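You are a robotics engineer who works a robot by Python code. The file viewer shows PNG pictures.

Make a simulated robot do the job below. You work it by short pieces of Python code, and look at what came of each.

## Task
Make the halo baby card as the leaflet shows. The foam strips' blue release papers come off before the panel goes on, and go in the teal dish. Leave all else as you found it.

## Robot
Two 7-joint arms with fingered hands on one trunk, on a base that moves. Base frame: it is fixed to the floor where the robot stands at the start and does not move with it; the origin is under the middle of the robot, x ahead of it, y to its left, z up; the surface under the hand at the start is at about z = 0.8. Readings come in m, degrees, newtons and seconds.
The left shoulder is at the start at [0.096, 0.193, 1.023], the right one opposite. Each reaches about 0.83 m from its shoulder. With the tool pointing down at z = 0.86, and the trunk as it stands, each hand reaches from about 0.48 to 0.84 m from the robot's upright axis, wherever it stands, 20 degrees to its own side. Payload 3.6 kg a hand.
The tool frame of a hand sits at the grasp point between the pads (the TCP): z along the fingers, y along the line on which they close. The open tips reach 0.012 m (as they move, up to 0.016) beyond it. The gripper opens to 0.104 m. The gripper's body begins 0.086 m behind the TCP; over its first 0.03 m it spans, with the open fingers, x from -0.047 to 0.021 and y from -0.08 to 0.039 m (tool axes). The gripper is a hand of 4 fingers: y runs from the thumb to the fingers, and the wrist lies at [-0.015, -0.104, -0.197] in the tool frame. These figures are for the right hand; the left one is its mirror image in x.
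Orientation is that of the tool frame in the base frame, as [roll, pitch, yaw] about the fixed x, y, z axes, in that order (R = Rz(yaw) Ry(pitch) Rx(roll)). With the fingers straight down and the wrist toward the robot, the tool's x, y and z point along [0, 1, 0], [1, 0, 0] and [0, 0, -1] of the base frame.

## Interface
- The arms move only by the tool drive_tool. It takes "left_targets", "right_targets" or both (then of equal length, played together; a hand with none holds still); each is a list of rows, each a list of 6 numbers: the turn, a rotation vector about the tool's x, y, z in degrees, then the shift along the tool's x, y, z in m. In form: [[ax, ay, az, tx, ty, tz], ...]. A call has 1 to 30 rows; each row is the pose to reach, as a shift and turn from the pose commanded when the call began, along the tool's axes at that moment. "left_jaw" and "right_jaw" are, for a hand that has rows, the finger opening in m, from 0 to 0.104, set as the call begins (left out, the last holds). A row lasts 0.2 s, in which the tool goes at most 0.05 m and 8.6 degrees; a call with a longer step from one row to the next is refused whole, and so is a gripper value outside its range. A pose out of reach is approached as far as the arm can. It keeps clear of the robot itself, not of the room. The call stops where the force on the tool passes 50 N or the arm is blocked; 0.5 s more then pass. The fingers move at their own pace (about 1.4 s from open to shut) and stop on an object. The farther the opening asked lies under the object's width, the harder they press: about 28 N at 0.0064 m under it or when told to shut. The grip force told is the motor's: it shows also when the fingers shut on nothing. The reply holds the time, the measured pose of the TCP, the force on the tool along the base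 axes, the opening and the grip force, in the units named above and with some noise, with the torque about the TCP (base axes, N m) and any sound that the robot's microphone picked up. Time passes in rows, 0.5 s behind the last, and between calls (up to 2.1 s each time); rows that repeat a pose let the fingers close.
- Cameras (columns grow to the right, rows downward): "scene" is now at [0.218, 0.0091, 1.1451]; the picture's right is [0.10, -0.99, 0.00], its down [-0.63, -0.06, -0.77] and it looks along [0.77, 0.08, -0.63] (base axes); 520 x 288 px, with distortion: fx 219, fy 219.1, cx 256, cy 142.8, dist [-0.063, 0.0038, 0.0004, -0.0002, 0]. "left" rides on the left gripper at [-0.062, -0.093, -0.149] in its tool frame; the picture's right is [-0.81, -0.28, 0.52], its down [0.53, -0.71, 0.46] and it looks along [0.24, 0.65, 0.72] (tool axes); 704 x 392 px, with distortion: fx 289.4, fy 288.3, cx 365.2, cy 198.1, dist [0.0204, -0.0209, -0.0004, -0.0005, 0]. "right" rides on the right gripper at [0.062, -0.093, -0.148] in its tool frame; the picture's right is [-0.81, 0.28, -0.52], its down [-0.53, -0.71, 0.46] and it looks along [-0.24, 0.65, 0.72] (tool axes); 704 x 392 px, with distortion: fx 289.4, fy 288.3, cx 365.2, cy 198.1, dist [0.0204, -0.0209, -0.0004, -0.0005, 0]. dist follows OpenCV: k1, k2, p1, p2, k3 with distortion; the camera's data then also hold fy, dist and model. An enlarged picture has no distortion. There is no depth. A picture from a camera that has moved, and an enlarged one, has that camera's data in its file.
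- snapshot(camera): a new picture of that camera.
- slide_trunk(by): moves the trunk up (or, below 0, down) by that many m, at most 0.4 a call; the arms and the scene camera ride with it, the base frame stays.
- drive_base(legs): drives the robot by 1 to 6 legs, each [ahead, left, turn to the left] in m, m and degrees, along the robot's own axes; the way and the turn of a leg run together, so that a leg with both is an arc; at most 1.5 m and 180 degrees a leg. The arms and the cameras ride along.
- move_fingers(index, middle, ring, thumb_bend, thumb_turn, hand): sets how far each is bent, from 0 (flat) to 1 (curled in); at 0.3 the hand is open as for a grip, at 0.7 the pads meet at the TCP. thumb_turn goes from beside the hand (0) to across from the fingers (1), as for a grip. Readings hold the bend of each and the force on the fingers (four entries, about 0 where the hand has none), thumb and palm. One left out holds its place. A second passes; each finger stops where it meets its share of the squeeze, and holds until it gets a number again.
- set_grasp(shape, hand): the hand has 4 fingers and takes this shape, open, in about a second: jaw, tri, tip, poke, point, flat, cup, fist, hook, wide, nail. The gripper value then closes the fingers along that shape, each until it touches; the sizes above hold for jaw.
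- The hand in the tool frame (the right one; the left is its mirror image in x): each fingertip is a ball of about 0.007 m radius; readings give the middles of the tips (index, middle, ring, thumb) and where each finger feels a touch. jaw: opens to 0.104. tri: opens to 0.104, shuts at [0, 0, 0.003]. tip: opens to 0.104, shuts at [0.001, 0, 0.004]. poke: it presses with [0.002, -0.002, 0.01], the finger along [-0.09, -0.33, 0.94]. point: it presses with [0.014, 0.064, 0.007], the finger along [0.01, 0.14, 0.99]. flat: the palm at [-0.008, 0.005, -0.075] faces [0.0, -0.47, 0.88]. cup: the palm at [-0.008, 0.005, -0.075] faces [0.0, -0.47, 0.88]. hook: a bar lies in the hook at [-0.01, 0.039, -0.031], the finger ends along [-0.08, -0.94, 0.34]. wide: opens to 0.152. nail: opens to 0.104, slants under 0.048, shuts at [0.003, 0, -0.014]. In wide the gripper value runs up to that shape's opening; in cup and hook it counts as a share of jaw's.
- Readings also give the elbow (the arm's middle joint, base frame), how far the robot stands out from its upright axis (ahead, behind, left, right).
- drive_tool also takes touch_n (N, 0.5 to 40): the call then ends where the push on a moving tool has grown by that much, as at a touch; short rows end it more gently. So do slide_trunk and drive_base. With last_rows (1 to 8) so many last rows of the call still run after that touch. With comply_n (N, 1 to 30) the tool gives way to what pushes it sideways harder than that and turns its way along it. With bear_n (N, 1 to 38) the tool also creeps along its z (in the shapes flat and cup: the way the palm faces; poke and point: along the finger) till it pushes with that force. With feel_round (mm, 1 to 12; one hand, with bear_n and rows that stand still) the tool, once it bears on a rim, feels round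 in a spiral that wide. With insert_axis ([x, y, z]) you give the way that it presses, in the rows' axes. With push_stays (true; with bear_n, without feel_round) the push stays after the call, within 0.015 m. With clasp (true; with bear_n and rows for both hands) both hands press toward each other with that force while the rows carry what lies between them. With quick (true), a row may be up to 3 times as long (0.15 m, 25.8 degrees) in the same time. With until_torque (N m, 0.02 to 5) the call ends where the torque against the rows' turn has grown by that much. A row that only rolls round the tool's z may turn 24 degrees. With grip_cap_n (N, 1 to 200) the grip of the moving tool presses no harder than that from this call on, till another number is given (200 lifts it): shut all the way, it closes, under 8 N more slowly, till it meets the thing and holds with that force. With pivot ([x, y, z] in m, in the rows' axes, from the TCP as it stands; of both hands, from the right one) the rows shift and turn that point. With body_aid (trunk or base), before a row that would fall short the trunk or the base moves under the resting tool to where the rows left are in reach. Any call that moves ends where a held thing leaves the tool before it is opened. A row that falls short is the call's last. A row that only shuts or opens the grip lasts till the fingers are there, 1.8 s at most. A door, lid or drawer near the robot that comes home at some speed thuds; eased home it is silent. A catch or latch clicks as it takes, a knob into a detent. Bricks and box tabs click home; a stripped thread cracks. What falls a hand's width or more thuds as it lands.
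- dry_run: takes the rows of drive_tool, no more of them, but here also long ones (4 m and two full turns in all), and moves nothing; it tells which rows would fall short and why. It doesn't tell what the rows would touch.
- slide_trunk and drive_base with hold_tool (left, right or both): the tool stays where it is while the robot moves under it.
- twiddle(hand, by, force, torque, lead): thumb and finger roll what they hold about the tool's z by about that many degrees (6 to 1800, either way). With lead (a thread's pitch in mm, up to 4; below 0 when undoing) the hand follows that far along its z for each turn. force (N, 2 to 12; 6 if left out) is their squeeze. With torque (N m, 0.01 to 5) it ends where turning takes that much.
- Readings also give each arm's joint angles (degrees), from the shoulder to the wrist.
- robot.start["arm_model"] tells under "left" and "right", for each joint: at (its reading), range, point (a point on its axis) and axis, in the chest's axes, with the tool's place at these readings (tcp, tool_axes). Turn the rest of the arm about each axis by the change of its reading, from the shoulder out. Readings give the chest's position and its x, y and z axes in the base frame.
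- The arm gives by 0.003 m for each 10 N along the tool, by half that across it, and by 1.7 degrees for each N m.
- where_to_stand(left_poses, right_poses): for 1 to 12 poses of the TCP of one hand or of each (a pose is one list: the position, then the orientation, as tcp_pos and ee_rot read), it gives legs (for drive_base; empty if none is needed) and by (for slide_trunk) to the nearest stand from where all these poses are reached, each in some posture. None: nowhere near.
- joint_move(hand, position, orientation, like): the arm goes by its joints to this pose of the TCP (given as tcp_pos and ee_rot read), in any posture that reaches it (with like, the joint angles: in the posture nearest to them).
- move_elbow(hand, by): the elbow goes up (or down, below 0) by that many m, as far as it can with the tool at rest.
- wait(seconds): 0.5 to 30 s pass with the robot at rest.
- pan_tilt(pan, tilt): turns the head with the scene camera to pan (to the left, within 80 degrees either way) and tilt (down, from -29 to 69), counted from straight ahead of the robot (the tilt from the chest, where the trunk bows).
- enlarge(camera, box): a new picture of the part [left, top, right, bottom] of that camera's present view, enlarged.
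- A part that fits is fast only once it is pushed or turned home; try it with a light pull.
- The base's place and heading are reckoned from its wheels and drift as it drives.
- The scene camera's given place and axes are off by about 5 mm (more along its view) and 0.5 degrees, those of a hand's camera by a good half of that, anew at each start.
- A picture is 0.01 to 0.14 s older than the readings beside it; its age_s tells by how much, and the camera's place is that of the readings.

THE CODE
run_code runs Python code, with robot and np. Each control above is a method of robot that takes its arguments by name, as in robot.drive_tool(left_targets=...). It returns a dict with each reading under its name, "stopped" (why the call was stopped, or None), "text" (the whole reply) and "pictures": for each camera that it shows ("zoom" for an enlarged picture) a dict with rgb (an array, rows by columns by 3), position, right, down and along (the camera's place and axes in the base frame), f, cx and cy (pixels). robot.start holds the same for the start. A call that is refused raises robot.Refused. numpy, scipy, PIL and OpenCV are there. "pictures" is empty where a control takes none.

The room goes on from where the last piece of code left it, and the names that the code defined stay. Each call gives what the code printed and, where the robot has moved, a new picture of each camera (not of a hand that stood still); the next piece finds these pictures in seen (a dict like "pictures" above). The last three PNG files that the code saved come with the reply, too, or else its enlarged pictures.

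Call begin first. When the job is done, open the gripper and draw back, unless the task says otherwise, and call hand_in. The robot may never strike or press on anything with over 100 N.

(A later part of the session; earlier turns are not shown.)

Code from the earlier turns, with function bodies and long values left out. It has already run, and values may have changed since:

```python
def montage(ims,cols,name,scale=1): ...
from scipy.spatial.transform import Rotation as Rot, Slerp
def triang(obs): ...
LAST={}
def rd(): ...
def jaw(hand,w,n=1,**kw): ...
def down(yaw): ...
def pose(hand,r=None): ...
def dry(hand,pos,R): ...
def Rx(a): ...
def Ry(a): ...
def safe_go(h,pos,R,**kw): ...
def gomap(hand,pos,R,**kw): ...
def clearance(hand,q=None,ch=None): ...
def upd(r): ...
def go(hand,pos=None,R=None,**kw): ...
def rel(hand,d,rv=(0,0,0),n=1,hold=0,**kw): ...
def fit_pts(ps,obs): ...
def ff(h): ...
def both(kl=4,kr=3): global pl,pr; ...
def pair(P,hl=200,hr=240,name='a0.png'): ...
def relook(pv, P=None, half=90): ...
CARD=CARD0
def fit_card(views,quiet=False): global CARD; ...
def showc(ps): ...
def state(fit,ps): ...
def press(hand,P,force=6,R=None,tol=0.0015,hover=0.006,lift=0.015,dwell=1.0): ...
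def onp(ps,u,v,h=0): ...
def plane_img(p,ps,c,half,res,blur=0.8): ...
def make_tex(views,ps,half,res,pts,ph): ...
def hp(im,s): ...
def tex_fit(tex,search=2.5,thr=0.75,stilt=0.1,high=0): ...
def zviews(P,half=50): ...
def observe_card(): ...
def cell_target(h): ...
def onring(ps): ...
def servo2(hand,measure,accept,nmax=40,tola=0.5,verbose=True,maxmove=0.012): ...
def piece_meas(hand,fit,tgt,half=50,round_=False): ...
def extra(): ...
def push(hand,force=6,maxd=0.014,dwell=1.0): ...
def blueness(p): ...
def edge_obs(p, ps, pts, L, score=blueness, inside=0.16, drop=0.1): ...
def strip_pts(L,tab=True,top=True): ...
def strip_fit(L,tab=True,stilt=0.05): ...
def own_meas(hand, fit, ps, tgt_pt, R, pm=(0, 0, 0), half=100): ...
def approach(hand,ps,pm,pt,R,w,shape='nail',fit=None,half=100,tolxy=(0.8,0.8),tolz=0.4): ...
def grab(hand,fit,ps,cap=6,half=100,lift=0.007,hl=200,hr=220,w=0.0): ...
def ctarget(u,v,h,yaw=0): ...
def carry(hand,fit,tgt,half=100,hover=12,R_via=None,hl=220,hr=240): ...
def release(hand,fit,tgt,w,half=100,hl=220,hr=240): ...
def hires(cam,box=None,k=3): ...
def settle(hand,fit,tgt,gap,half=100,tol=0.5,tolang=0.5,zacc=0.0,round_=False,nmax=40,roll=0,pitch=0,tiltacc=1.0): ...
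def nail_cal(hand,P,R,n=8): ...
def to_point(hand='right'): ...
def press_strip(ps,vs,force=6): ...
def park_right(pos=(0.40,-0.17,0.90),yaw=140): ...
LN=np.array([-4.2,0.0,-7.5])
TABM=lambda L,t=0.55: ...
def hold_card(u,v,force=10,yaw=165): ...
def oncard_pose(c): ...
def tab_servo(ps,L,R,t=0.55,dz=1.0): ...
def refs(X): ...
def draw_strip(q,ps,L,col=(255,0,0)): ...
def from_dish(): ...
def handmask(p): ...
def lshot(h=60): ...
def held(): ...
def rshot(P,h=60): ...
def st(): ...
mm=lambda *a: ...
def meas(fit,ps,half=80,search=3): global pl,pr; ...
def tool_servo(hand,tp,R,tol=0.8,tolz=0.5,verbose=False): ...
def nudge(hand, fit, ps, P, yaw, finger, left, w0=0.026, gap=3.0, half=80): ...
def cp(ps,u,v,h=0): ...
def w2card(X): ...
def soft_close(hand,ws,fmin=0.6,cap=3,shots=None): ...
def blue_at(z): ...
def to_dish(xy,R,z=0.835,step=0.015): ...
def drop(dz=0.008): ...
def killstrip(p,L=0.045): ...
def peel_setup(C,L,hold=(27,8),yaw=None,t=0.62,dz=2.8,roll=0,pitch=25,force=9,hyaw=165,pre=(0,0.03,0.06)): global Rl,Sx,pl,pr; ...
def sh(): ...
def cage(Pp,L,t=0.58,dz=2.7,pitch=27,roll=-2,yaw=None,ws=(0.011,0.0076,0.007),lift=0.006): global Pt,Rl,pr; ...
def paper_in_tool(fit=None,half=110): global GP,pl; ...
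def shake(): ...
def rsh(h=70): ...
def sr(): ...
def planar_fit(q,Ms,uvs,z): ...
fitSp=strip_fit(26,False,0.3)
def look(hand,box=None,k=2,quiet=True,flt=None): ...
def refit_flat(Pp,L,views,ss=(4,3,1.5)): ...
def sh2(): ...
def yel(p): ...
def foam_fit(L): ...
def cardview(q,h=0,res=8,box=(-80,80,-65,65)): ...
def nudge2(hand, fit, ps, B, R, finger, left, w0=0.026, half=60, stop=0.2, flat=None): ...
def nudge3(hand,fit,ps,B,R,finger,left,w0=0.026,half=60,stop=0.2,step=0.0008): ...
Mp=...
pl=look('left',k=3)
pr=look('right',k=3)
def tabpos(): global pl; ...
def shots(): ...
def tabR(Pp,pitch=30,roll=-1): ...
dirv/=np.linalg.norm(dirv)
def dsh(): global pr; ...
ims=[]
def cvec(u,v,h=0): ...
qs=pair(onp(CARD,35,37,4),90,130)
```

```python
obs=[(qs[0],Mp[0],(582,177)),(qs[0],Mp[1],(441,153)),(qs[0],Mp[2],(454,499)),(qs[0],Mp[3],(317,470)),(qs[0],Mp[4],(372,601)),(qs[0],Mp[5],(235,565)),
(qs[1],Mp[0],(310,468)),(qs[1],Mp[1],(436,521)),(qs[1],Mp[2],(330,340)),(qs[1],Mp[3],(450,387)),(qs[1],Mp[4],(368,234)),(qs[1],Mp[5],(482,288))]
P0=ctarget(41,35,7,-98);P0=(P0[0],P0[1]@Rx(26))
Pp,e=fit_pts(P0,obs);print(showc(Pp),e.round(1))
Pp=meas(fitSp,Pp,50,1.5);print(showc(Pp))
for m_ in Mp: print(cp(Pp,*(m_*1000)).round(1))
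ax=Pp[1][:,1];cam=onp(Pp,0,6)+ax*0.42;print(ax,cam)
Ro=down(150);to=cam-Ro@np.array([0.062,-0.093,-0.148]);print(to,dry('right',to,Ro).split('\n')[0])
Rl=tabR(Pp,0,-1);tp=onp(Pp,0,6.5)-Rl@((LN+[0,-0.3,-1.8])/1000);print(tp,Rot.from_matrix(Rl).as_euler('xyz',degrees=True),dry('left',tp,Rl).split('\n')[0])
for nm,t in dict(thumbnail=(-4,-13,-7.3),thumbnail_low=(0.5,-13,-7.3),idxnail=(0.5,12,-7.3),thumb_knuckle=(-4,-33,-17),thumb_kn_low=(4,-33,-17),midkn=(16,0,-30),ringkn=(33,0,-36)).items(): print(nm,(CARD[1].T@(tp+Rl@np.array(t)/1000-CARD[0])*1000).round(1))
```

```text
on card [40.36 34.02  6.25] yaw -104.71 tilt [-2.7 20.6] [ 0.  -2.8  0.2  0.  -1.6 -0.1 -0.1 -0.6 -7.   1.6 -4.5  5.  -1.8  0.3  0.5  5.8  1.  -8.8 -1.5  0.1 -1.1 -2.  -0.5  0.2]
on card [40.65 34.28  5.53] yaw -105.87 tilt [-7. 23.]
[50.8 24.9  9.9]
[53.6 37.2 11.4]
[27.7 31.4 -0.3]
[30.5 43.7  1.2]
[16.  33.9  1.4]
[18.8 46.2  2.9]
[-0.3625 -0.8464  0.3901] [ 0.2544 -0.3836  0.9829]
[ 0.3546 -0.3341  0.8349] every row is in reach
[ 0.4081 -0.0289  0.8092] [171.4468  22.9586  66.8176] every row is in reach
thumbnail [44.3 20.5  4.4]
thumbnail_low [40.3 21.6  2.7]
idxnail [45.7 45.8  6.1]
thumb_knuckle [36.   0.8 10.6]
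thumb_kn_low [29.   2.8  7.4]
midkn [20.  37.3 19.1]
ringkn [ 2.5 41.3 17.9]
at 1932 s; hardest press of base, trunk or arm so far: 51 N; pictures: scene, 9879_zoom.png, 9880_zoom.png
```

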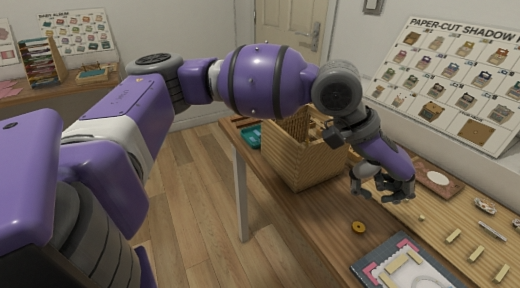

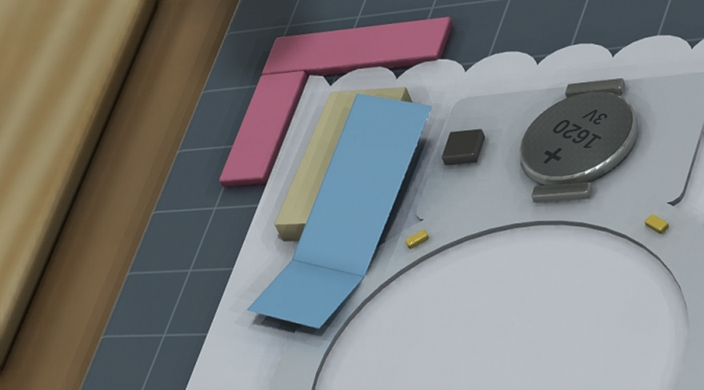

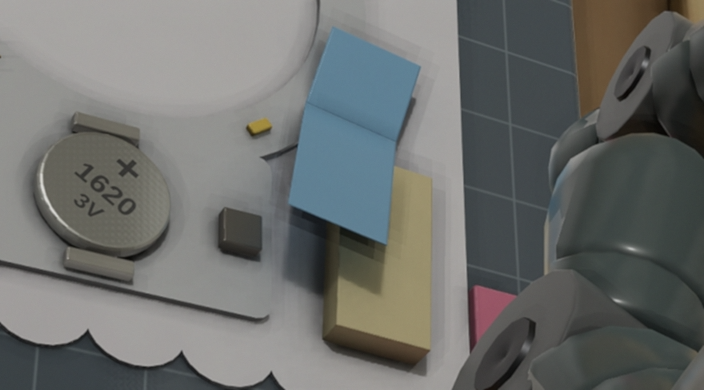

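```python
for i in range(6):
    X,e=triang([(qs[0],np.array(obs[i][2],float)),(qs[1],np.array(obs[i+6][2],float))]);print((CARD[1].T@(X-CARD[0])*1000).round(1),round(e[0]*1000,2))
upd(robot.set_grasp(shape='nail',hand='right'));rd()
Ro=down(150)@Rx(-25);cam=onp(Pp,0,6)+ax*0.36;to=cam-Ro@np.array([0.062,-0.093,-0.148]);print(to)
safe_go('right',to+[0,0,0.02],Ro);safe_go('right',to,Ro)
pr=look('right',k=3);print(pr['position']);ims=[relook(pr,Pp[0],30),relook(pr,Pp[0],100)];montage(ims,2,'a0.png')
```

```text
[50.5 24.9 10.4] 0.11
[53.3 36.9 11.5] 0.0
[27.6 31.2  0.7] 0.02
[30.1 43.3  2. ] 0.08
[15.8 33.5  3.6] 0.28
[18.8 45.7  4.5] 0.14
[ 0.4033 -0.2367  0.8646]
right t=1935.4 pos=[0.4057, -0.2422, 0.8828] rot=[154.7, 0.2, 150.1] F=[0.3, 0.6, -0.3] w=0.0974 gf=0.0 ff=[0.0, 0.1, 0.1, 0.0, 0.1, 0.0]
   err [ 0.0024 -0.0055 -0.0018]
[ 0.2824 -0.3308  0.9576]
at 1944 s; hardest press of base, trunk or arm so far: 51 N; pictures: scene, right, a0.png
```

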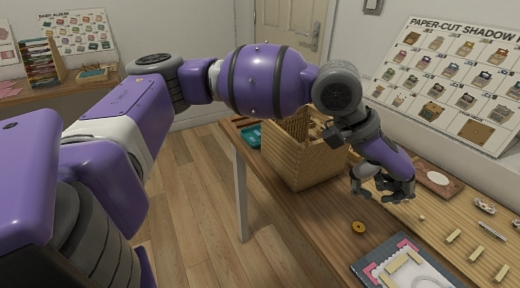

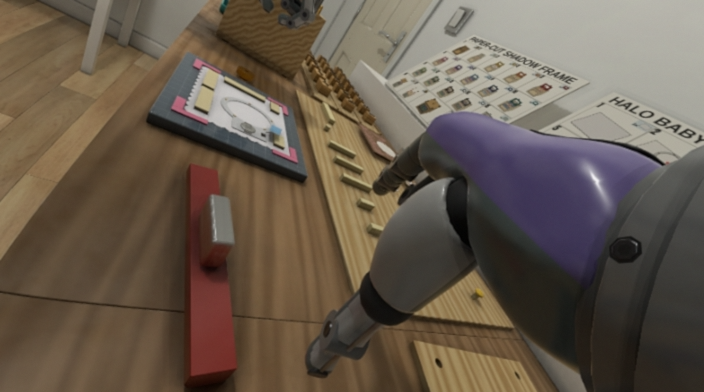

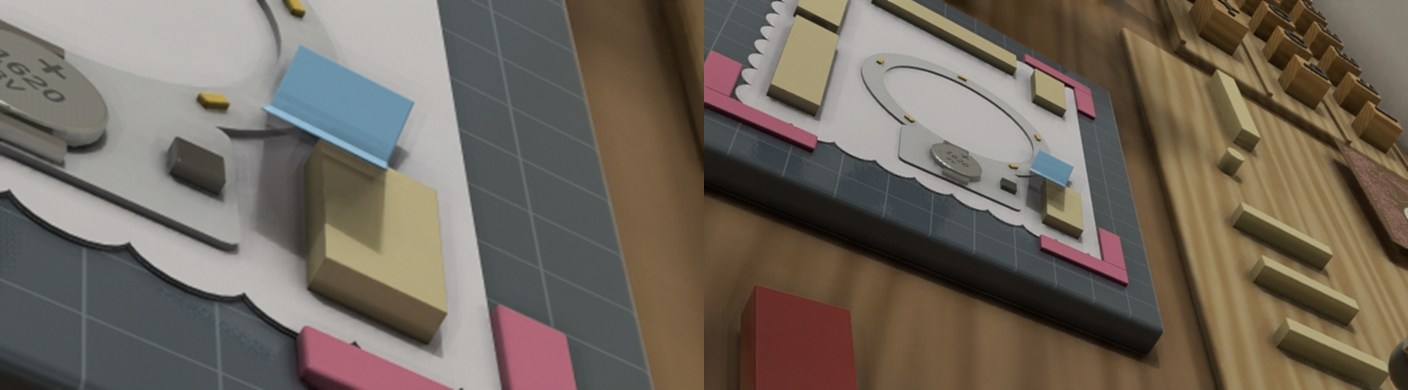

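```python
C_=np.array([(50.5,24.9,10.4),(53.3,36.9,11.5),(27.6,31.2,0.7),(30.1,43.3,2.0)]);W_=CARD[0]+C_@CARD[1].T/1000
ey=(W_[0]+W_[1]-W_[2]-W_[3]);ey/=np.linalg.norm(ey);ex=(W_[0]+W_[2]-W_[1]-W_[3]);ex-=ey*(ex@ey);ex/=np.linalg.norm(ex)
Pp=(W_.mean(0),np.c_[ex,ey,np.cross(ex,ey)]);print(showc(Pp))
jaw('left',0.016,3)
Rl=tabR(Pp,0,-1);tp=onp(Pp,0,7.0)-Rl@((LN+[0,-0.3,-1.8])/1000)
safe_go('left',tp+[0,0.03,0.07],Rl);gomap('left',tp+[0,0,0.025],Rl);print(clearance('left'))
ok=tool_servo('left',tp+[0,0,0.001],Rl,tol=0.6,tolz=0.4);st()
pr=look('right',k=3);Pt=onp(Pp,0,7);ims=[relook(pr,Pt,22)];lshot(45);montage(ims,2,'a0.png')
```

```text
on card [40.38 34.07  6.15] yaw -105.42 tilt [-5.9 21.8]
left t=1949.4 pos=[0.4096, 0.0035, 0.8804] rot=[172.8, 21.9, 67.3] F=[0.2, 0.9, 0.3] w=0.0155 gf=0.1 ff=[0.0, 0.0, 0.0, 0.0, 0.0, 0.0]
   err [0.0019 0.0024 0.0006]
left t=1950.6 pos=[0.4043, -0.0306, 0.8348] rot=[172.8, 21.7, 67.3] F=[-0.1, 0.0, -0.1] w=0.0155 gf=0.1 ff=[0.0, 0.0, 0.0, 0.0, 0.0, 0.0]
   err [-0.003  -0.0007 -0.002 ]
0.038332238239390595
servo ok after 7 [0.24 0.42 0.01] [-0.03  0.19 -0.03]
1994.7 [0.4078, -0.0292, 0.8135] 0.0155 [0.  0.1] [0.0, -0.2, -0.6] [] None []
at 2007 s; hardest press of base, trunk or arm so far: 51 N; pictures: scene, left, a0.png
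```

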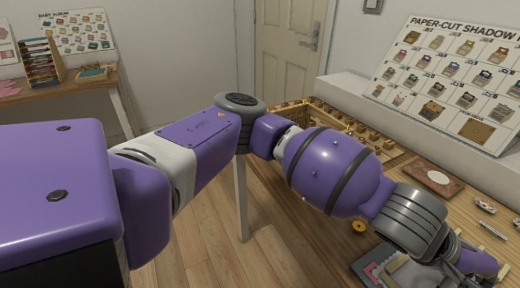

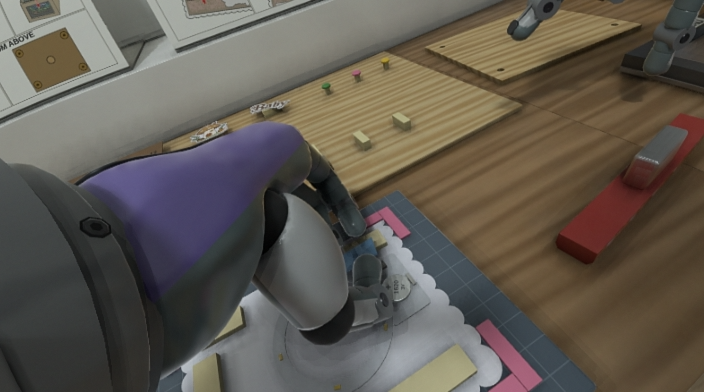

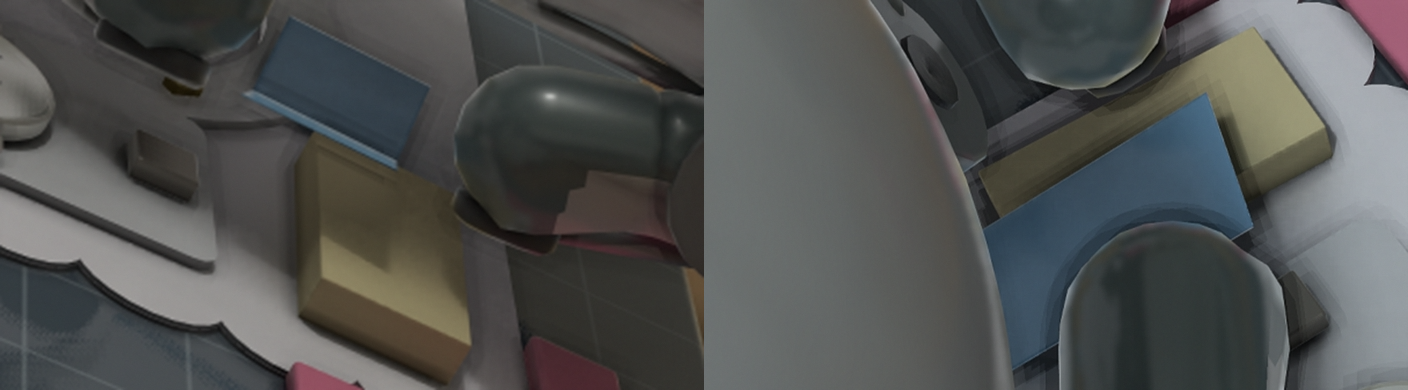

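```python
Rl=tabR(Pp,0,-2.5);tp=onp(Pp,0,7.0)-Rl@((LN+[0,-0.3,-1.9])/1000)
ok=tool_servo('left',tp,Rl,tol=0.5,tolz=0.3);st()
jaw('left',0.012,5);st()
def edge():
    z=relook(pr,Pt,16);ims.append(z);return z
ims=[];edge();lshot(45);montage(ims,2,'a0.png')
```

```text
servo ok after 3 [-0.06  0.27 -0.  ] [ 0.29  0.26 -0.06]
2026.5 [0.4082, -0.0287, 0.8121] 0.0155 [0.  0.1] [-0.2, -0.1, 0.3] [] None []
2031.8 [0.4082, -0.0287, 0.8121] 0.0118 [0. 0.] [-0.1, 0.5, 0.4] [] None []
at 2033 s; hardest press of base, trunk or arm so far: 51 N; pictures: scene, left, a0.png
```

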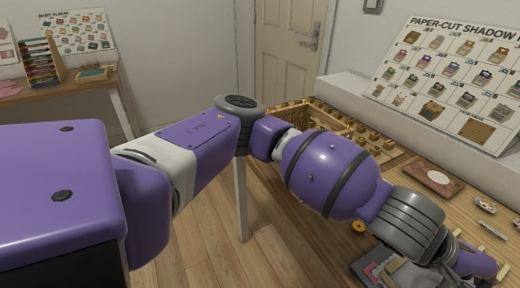

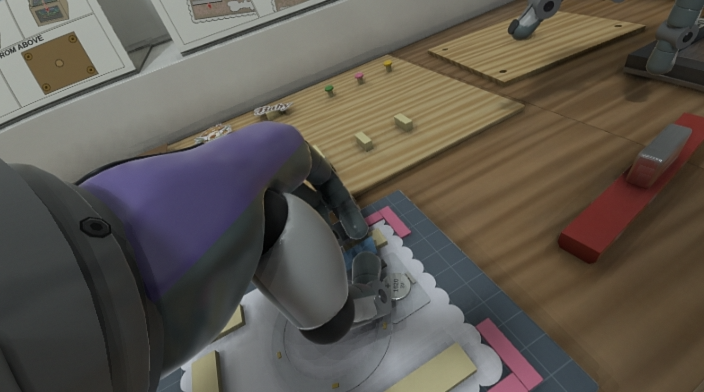

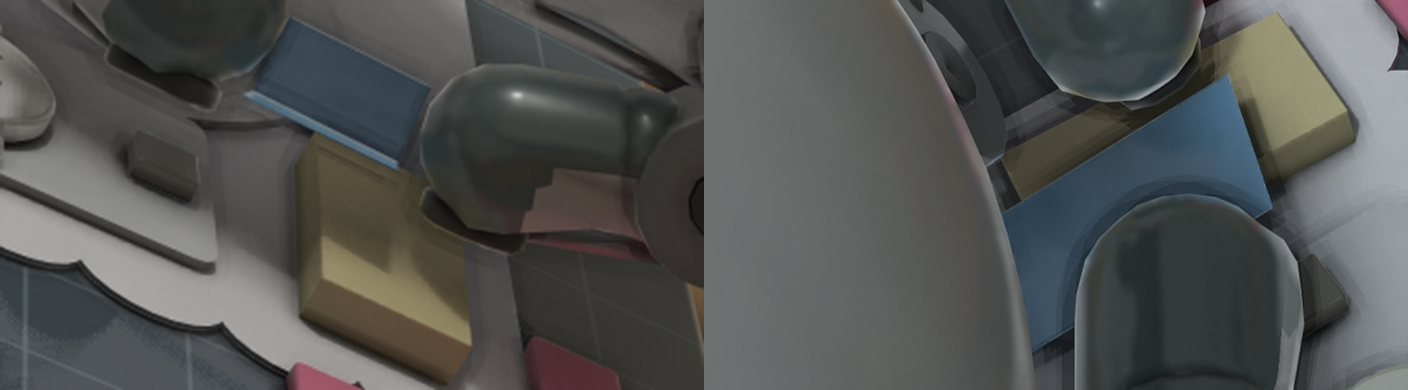

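```python
ims=[]
soft_close('left',[0.0070],fmin=0.3);edge();lshot(45);montage(ims,2,'a0.png')
```

```text
0.007 0.0076 [0. 0.] [] stopped in row 6 (left hand): the held thing left the tool; the commanded pose is now the measured one
at 2040 s; hardest press of base, trunk or arm so far: 51 N; pictures: scene, left, a0.png
```

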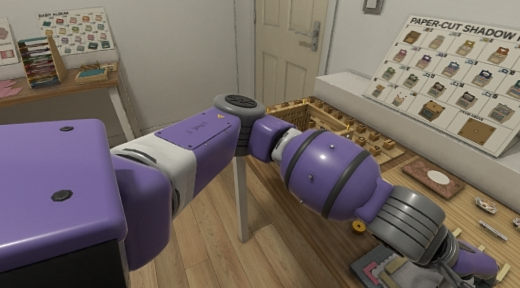

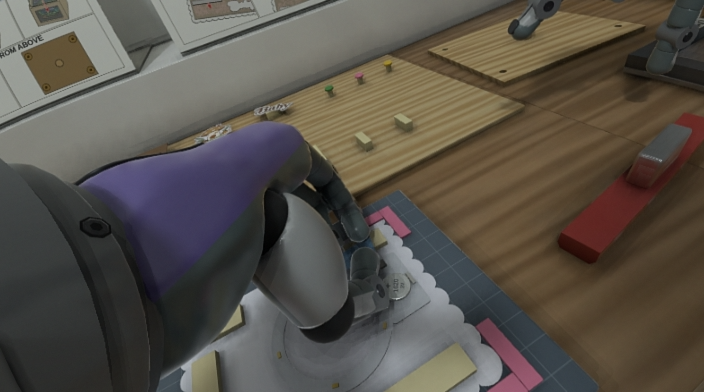

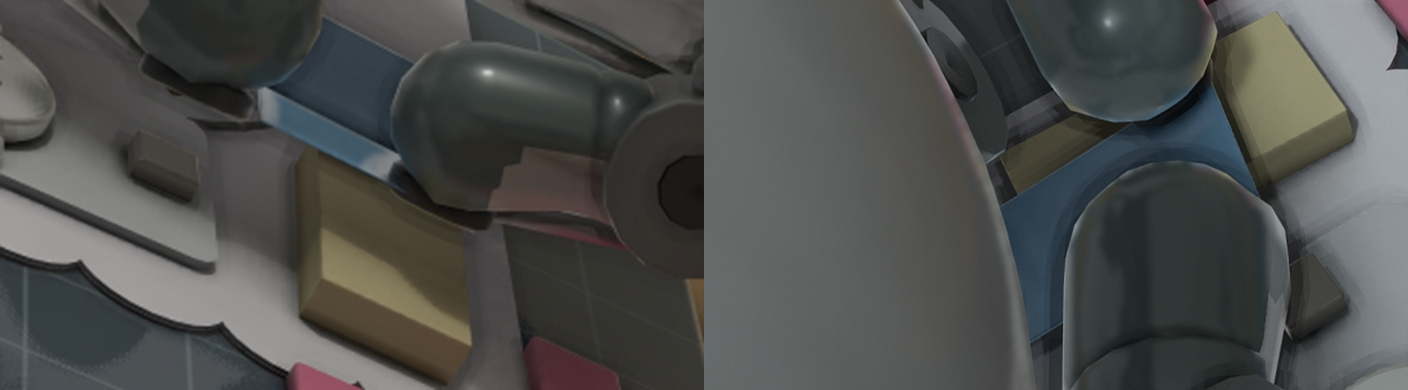

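```python
ims=[]
jaw('left',0.0135,5);edge()
tp=onp(Pp,0,7.0)-Rl@((LN+[0,-0.3,-2.7])/1000)
ok=tool_servo('left',tp,Rl,tol=0.5,tolz=0.25);st();edge()
jaw('left',0.0102,5);st();edge();lshot(45);montage(ims,2,'a0.png')
```

```text
servo ok after 13 [-0.24  0.21 -0.24] [ 0.35  0.23 -0.04]
2107.3 [0.4068, -0.0301, 0.8119] 0.0146 [0. 0.] [0.9, 0.4, -0.8] [] None []
2113.2 [0.4068, -0.03, 0.812] 0.0103 [0. 0.] [0.7, 0.4, -0.8] [] None []
at 2115 s; hardest press of base, trunk or arm so far: 51 N; pictures: scene, a0.png
```

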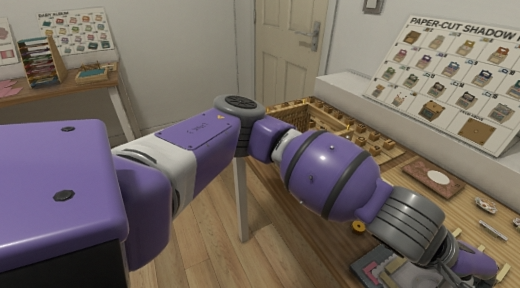

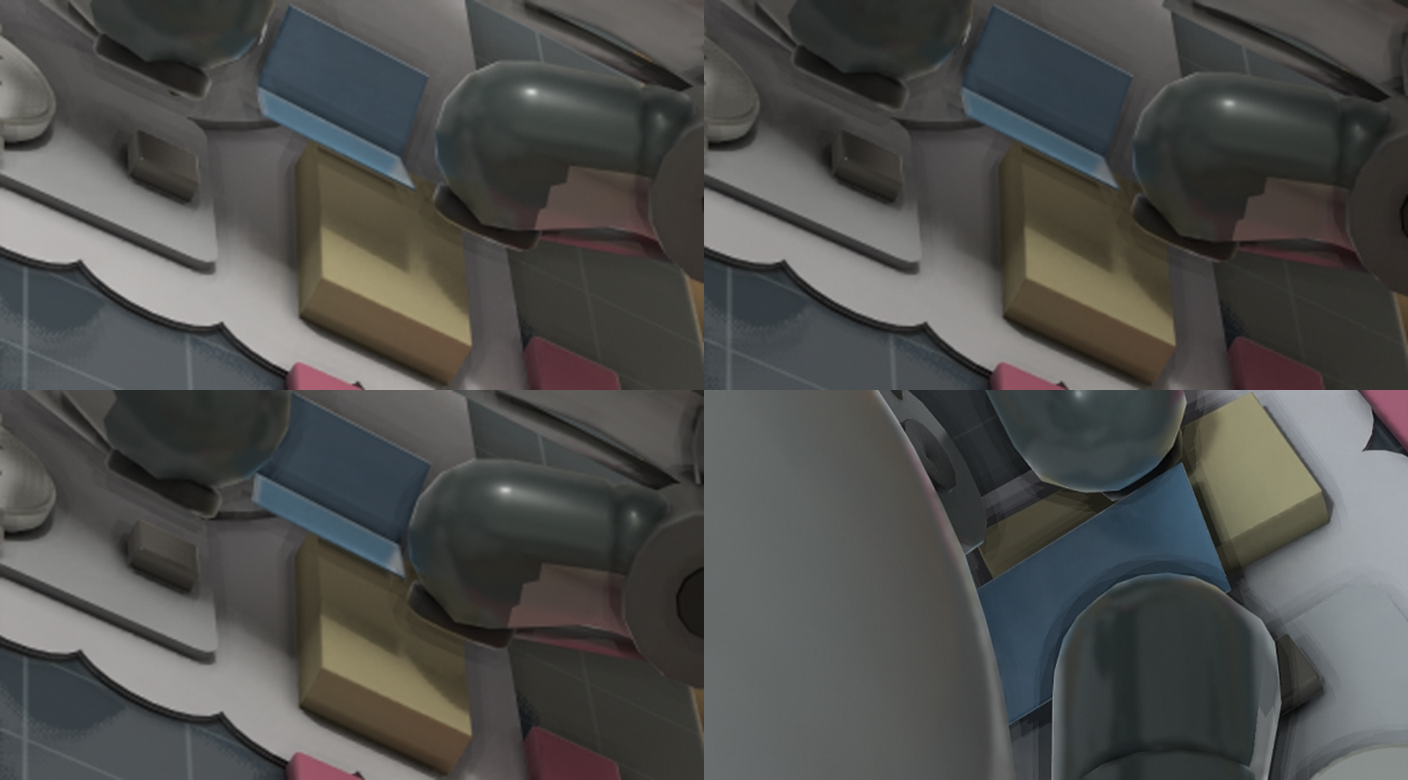

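```python
ims=[]
jaw('left',0.0135,5)
fo=onp(Pp,0,-13);R2=Pp[1]@Rx(-3.6);Pq=(fo+R2@np.array([0,0.013,0]),R2);print(showc(Pq))
Rl=tabR(Pq,0,-2.5);tp=onp(Pq,0,9.0)-Rl@((LN+[0,-0.8,-2.35])/1000)
ok=tool_servo('left',tp,Rl,tol=0.55,tolz=0.25);st();edge()
jaw('left',0.0102,5);st();edge();lshot(45);montage(ims,2,'a0.png')
```

```text
on card [40.67 34.09  5.39] yaw -105.01 tilt [-5.9 18.2]
servo ok after 9 [ 0.04  0.32 -0.16] [-0.08  0.09  0.07]
2162.9 [0.4085, -0.0306, 0.812] 0.0127 [0. 0.] [-0.5, 0.2, -0.7] [] None []
2168.6 [0.4085, -0.0308, 0.812] 0.0112 [0.  0.1] [0.0, 0.2, 0.8] [] None []
at 2170 s; hardest press of base, trunk or arm so far: 51 N; pictures: scene, left, a0.png
```

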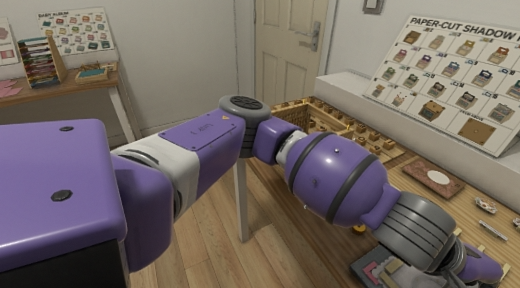

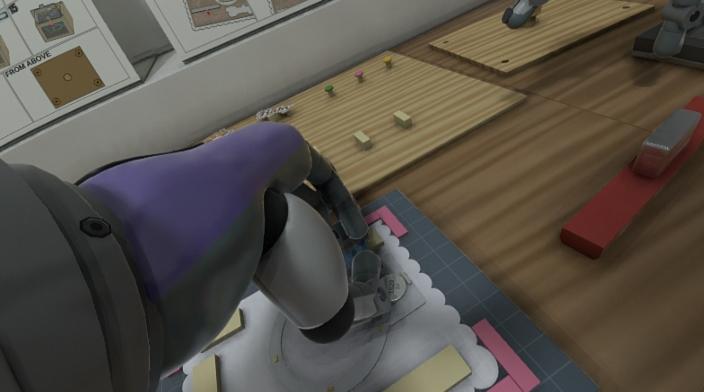

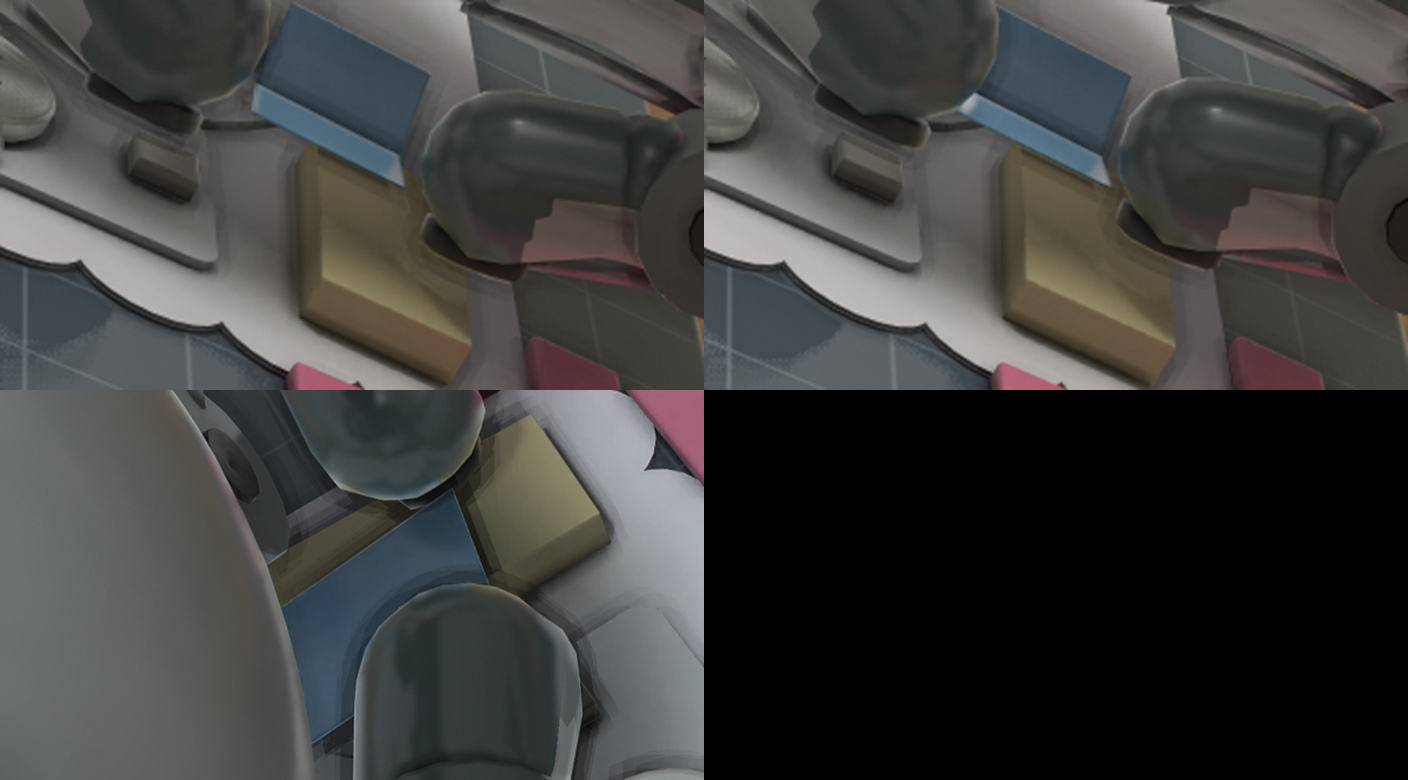

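```python
ims=[]
jaw('left',0.0135,5)
Rl=tabR(Pq,2.0,-1.0);tp=onp(Pq,0,7.7)-Rl@((LN+[0,-0.8,-2.35])/1000)
print(Rot.from_matrix(Rl).as_euler('xyz',degrees=True))
ok=tool_servo('left',tp,Rl,tol=0.6,tolz=0.25);st();edge()
soft_close('left',[0.0074],fmin=0.3);edge();lshot(45);montage(ims,2,'a0.png')
```

```text
[172.8776  16.2577  67.9031]
servo ok after 2 [-0.32  0.43  0.13] [-0.11 -0.17 -0.24]
2186.7 [0.4079, -0.0286, 0.8117] 0.0134 [0. 0.] [-0.5, 0.9, 0.5] [] None []
0.0074 0.008 [0.1 0. ] [] None
at 2195 s; hardest press of base, trunk or arm so far: 51 N; pictures: scene, left, a0.png
```

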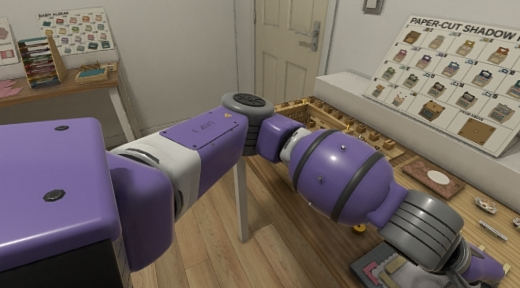

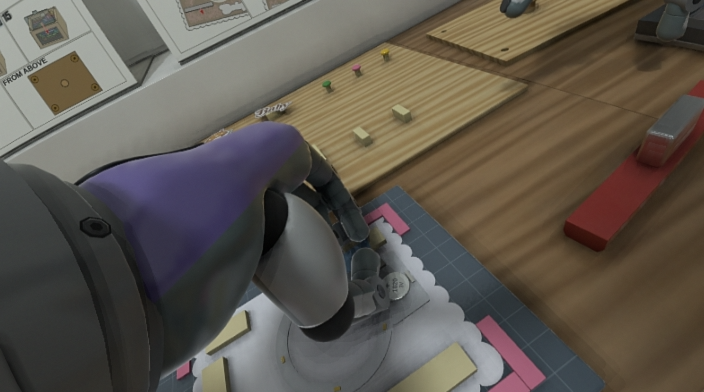

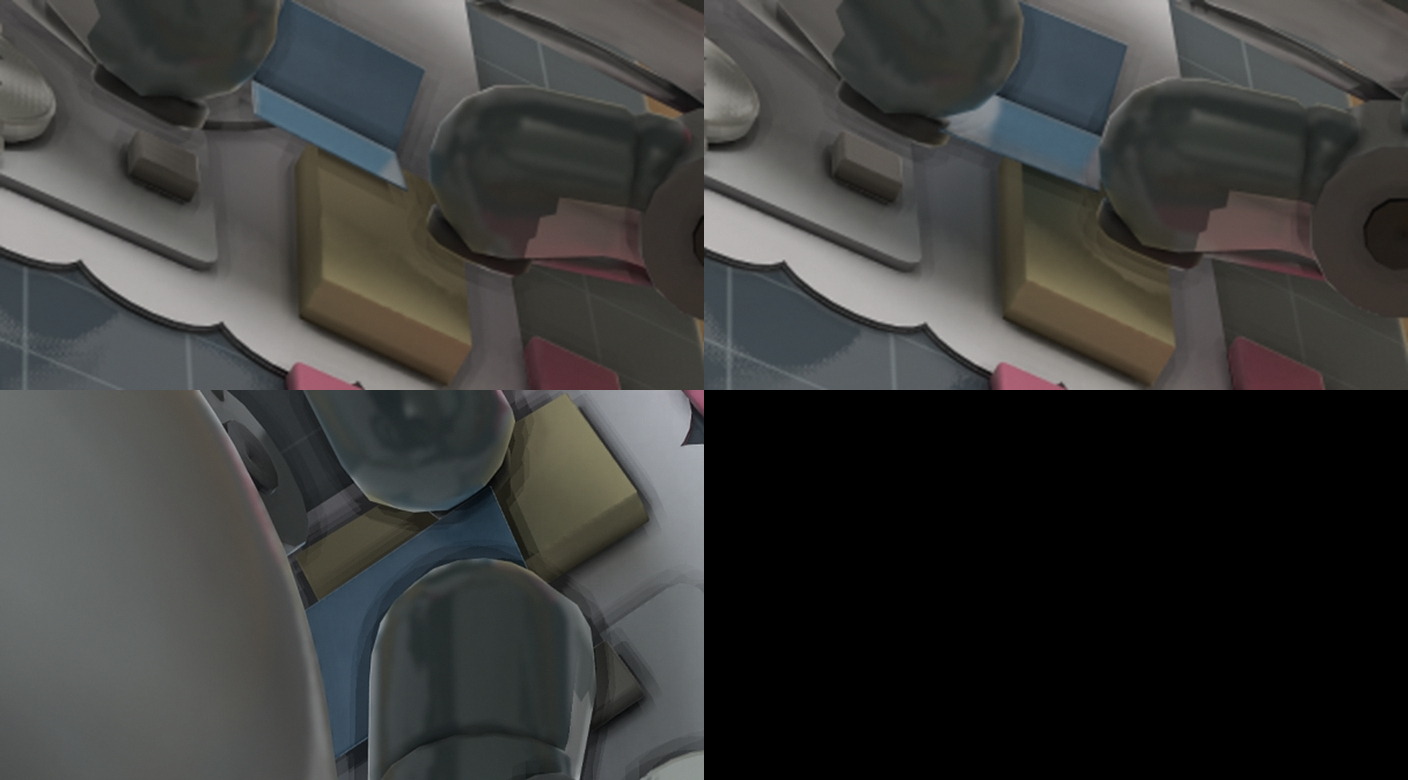

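```python
ims=[]
jaw('left',0.0042,5,grip_cap_n=1);st();edge();lshot(45)
upd(robot.wait(seconds=1));st();edge();lshot(45);montage(ims,2,'a0.png')
```

```text
2198.0 [0.4078, -0.0287, 0.8116] 0.0085 [0.1 0. ] [-0.3, -0.7, -0.4] [] None []
2200.6 [0.4078, -0.0287, 0.8116] 0.0085 [0.1 0. ] [0.2, 0.0, -0.2] [] None []
at 2202 s; hardest press of base, trunk or arm so far: 51 N; pictures: scene, a0.png
```

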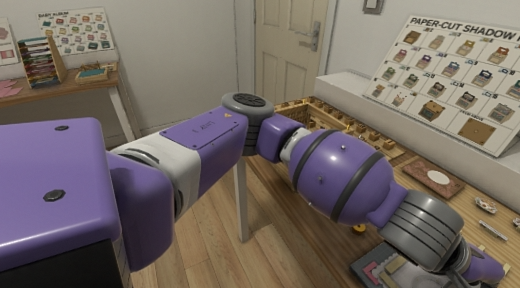

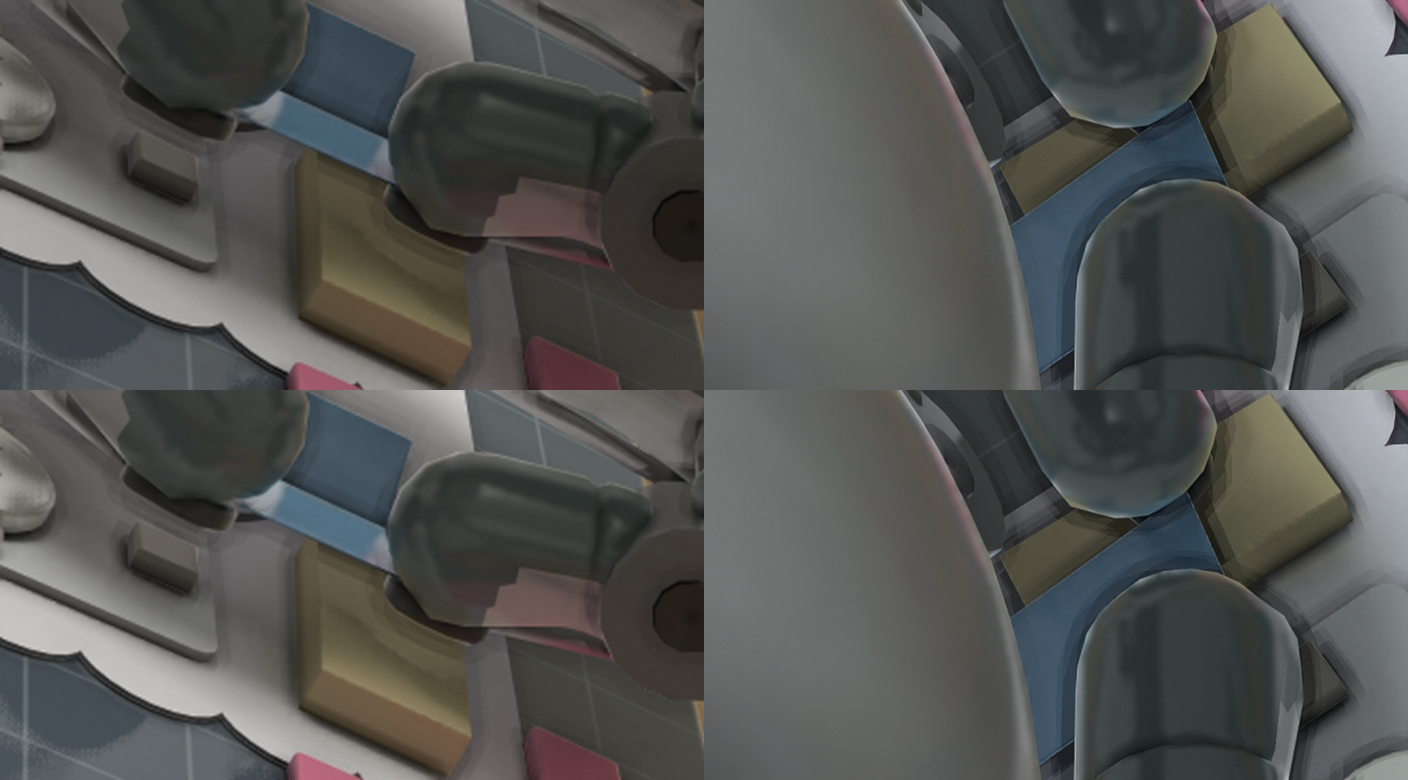

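```python
ims=[]
for cap in (1.4,1.8,2.3,2.8):
    upd(robot.drive_tool(left_targets=[[0]*6]*4,grip_cap_n=cap));print(cap,LAST['left_grip_force'],end=' ');st()
    if ff('left')[[0,4]].max()>0.22 or LAST['left_grip_width']<0.0075 or LAST['stopped']: break
edge();lshot(45);montage(ims,2,'a0.png')
```

```text
1.4 1.5 2205.1 [0.4078, -0.0287, 0.8116] 0.0076 [0.3 0.2] [0.4, -0.6, -1.0] [] None []
at 2207 s; hardest press of base, trunk or arm so far: 51 N; pictures: scene, a0.png
```

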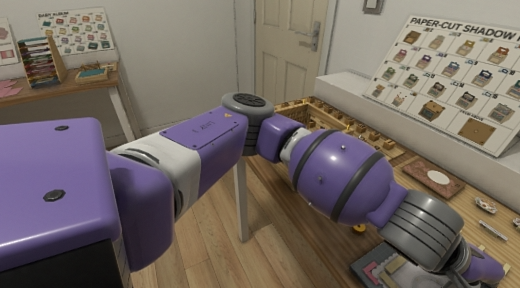

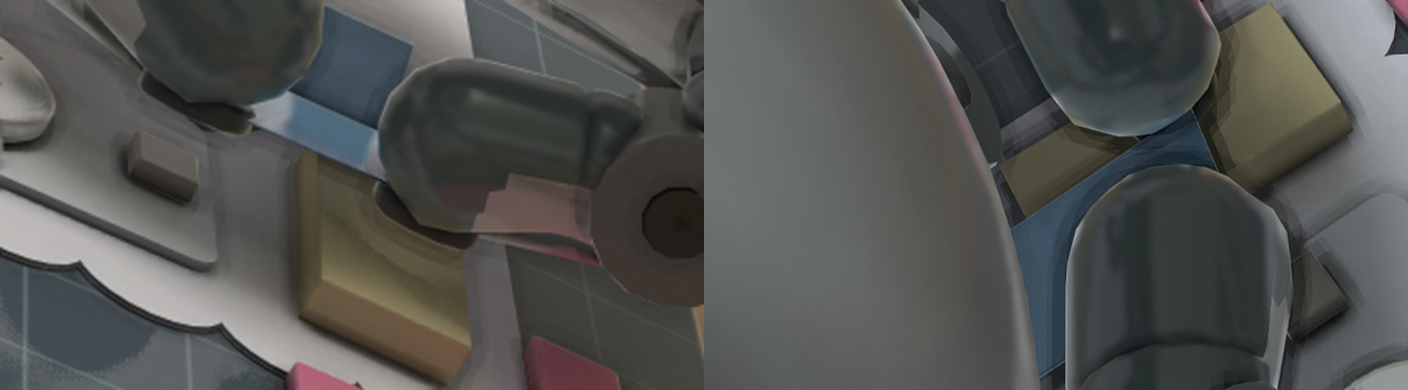

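```python
ims=[]
rel('left',[0,0,0.006],n=6,hold=1);st();ims.append(relook(pr,Pt+[0,0,0.005],30));lshot(60)
upd(robot.wait(seconds=2)); st(); ims.append(relook(pr,Pt+[0,0,0.005],30)); lshot(60); montage(ims,2,'a0.png')
```

```text
2210.1 [0.4087, -0.03, 0.8185] 0.0072 [0.3 0.4] [-0.3, -0.8, -0.7] [' [[-0.0023, 0.0038, -0.0095], -, -, [-0.0045, -0.0086, -0.0092]]'] None []
2213.7 [0.4087, -0.0302, 0.8183] 0.0072 [0.3 0.4] [0.4, -1.1, -0.3] [' [[-0.002, 0.0039, -0.0089], -, -, [-0.004, -0.0085, -0.0096]]'] None []
at 2215 s; hardest press of base, trunk or arm so far: 51 N; pictures: scene, left, a0.png
```

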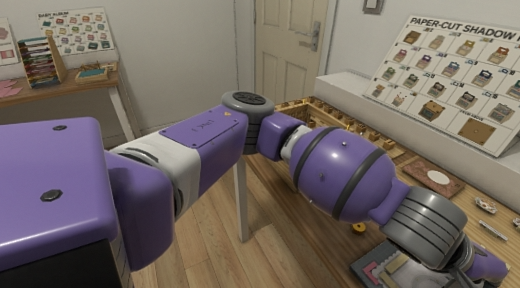

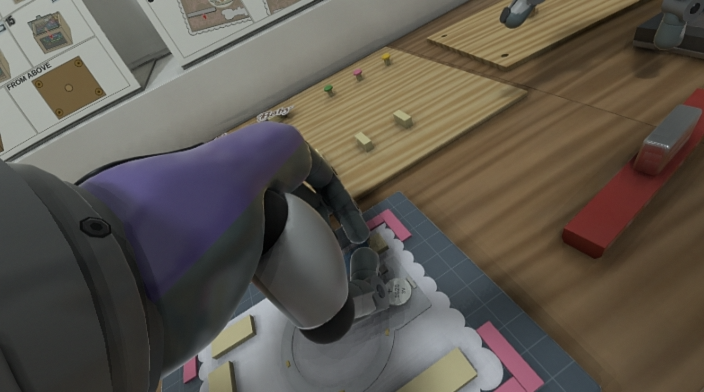

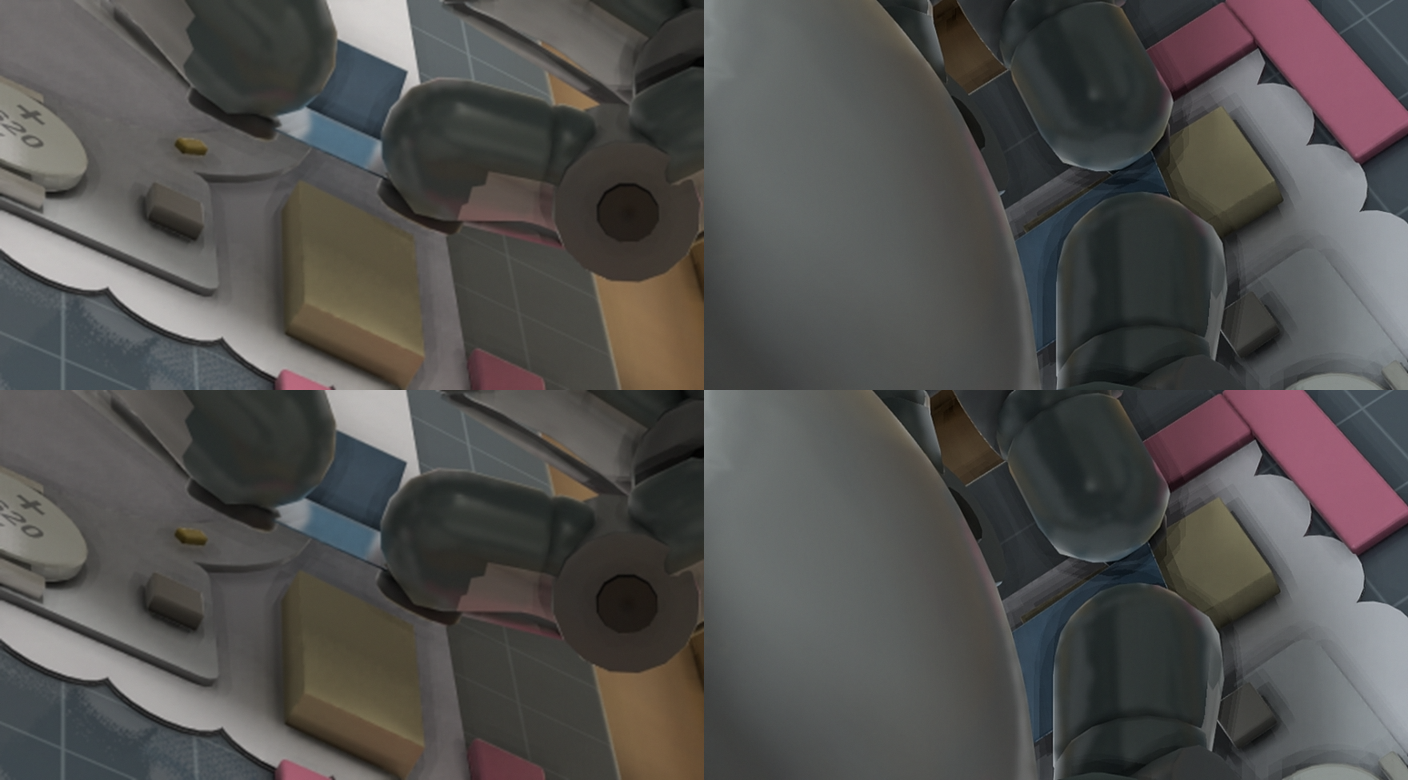

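```python
ims=[]
rel('left',[0,0,0.015],n=4);st()
Rc_=down(70)@Ry(4)
go('left',[0.39,0.01,0.845],Rc_,step=0.01,astep=3);st();lshot(60)
shake();st();lshot(60);ims.append(relook(look('right',k=3),pose('left')[0]+[0,0,0.01],40));montage(ims,2,'a0.png')
```

```text
2218.2 [0.4078, -0.0292, 0.8326] 0.0072 [0.3 0.4] [-0.5, -0.1, 0.2] [' [[-0.0019, 0.0045, -0.0096], -, -, [-0.0041, -0.0079, -0.0093]]'] None []
2220.6 [0.3904, 0.0085, 0.845] 0.006 [0.8 1.1] [-0.2, 0.4, -0.6] [' [[-0.0017, 0.0044, -0.009], -, -, [-0.0042, -0.0074, -0.0087]]'] None []
2227.1 [0.3907, 0.0089, 0.8431] 0.0059 [0.7 1.1] [0.2, -0.1, -0.1] [' [[-0.0015, 0.0045, -0.0085], -, -, [-0.0043, -0.0074, -0.0088]]'] None []
at 2235 s; hardest press of base, trunk or arm so far: 51 N; pictures: scene, left, a0.png
```

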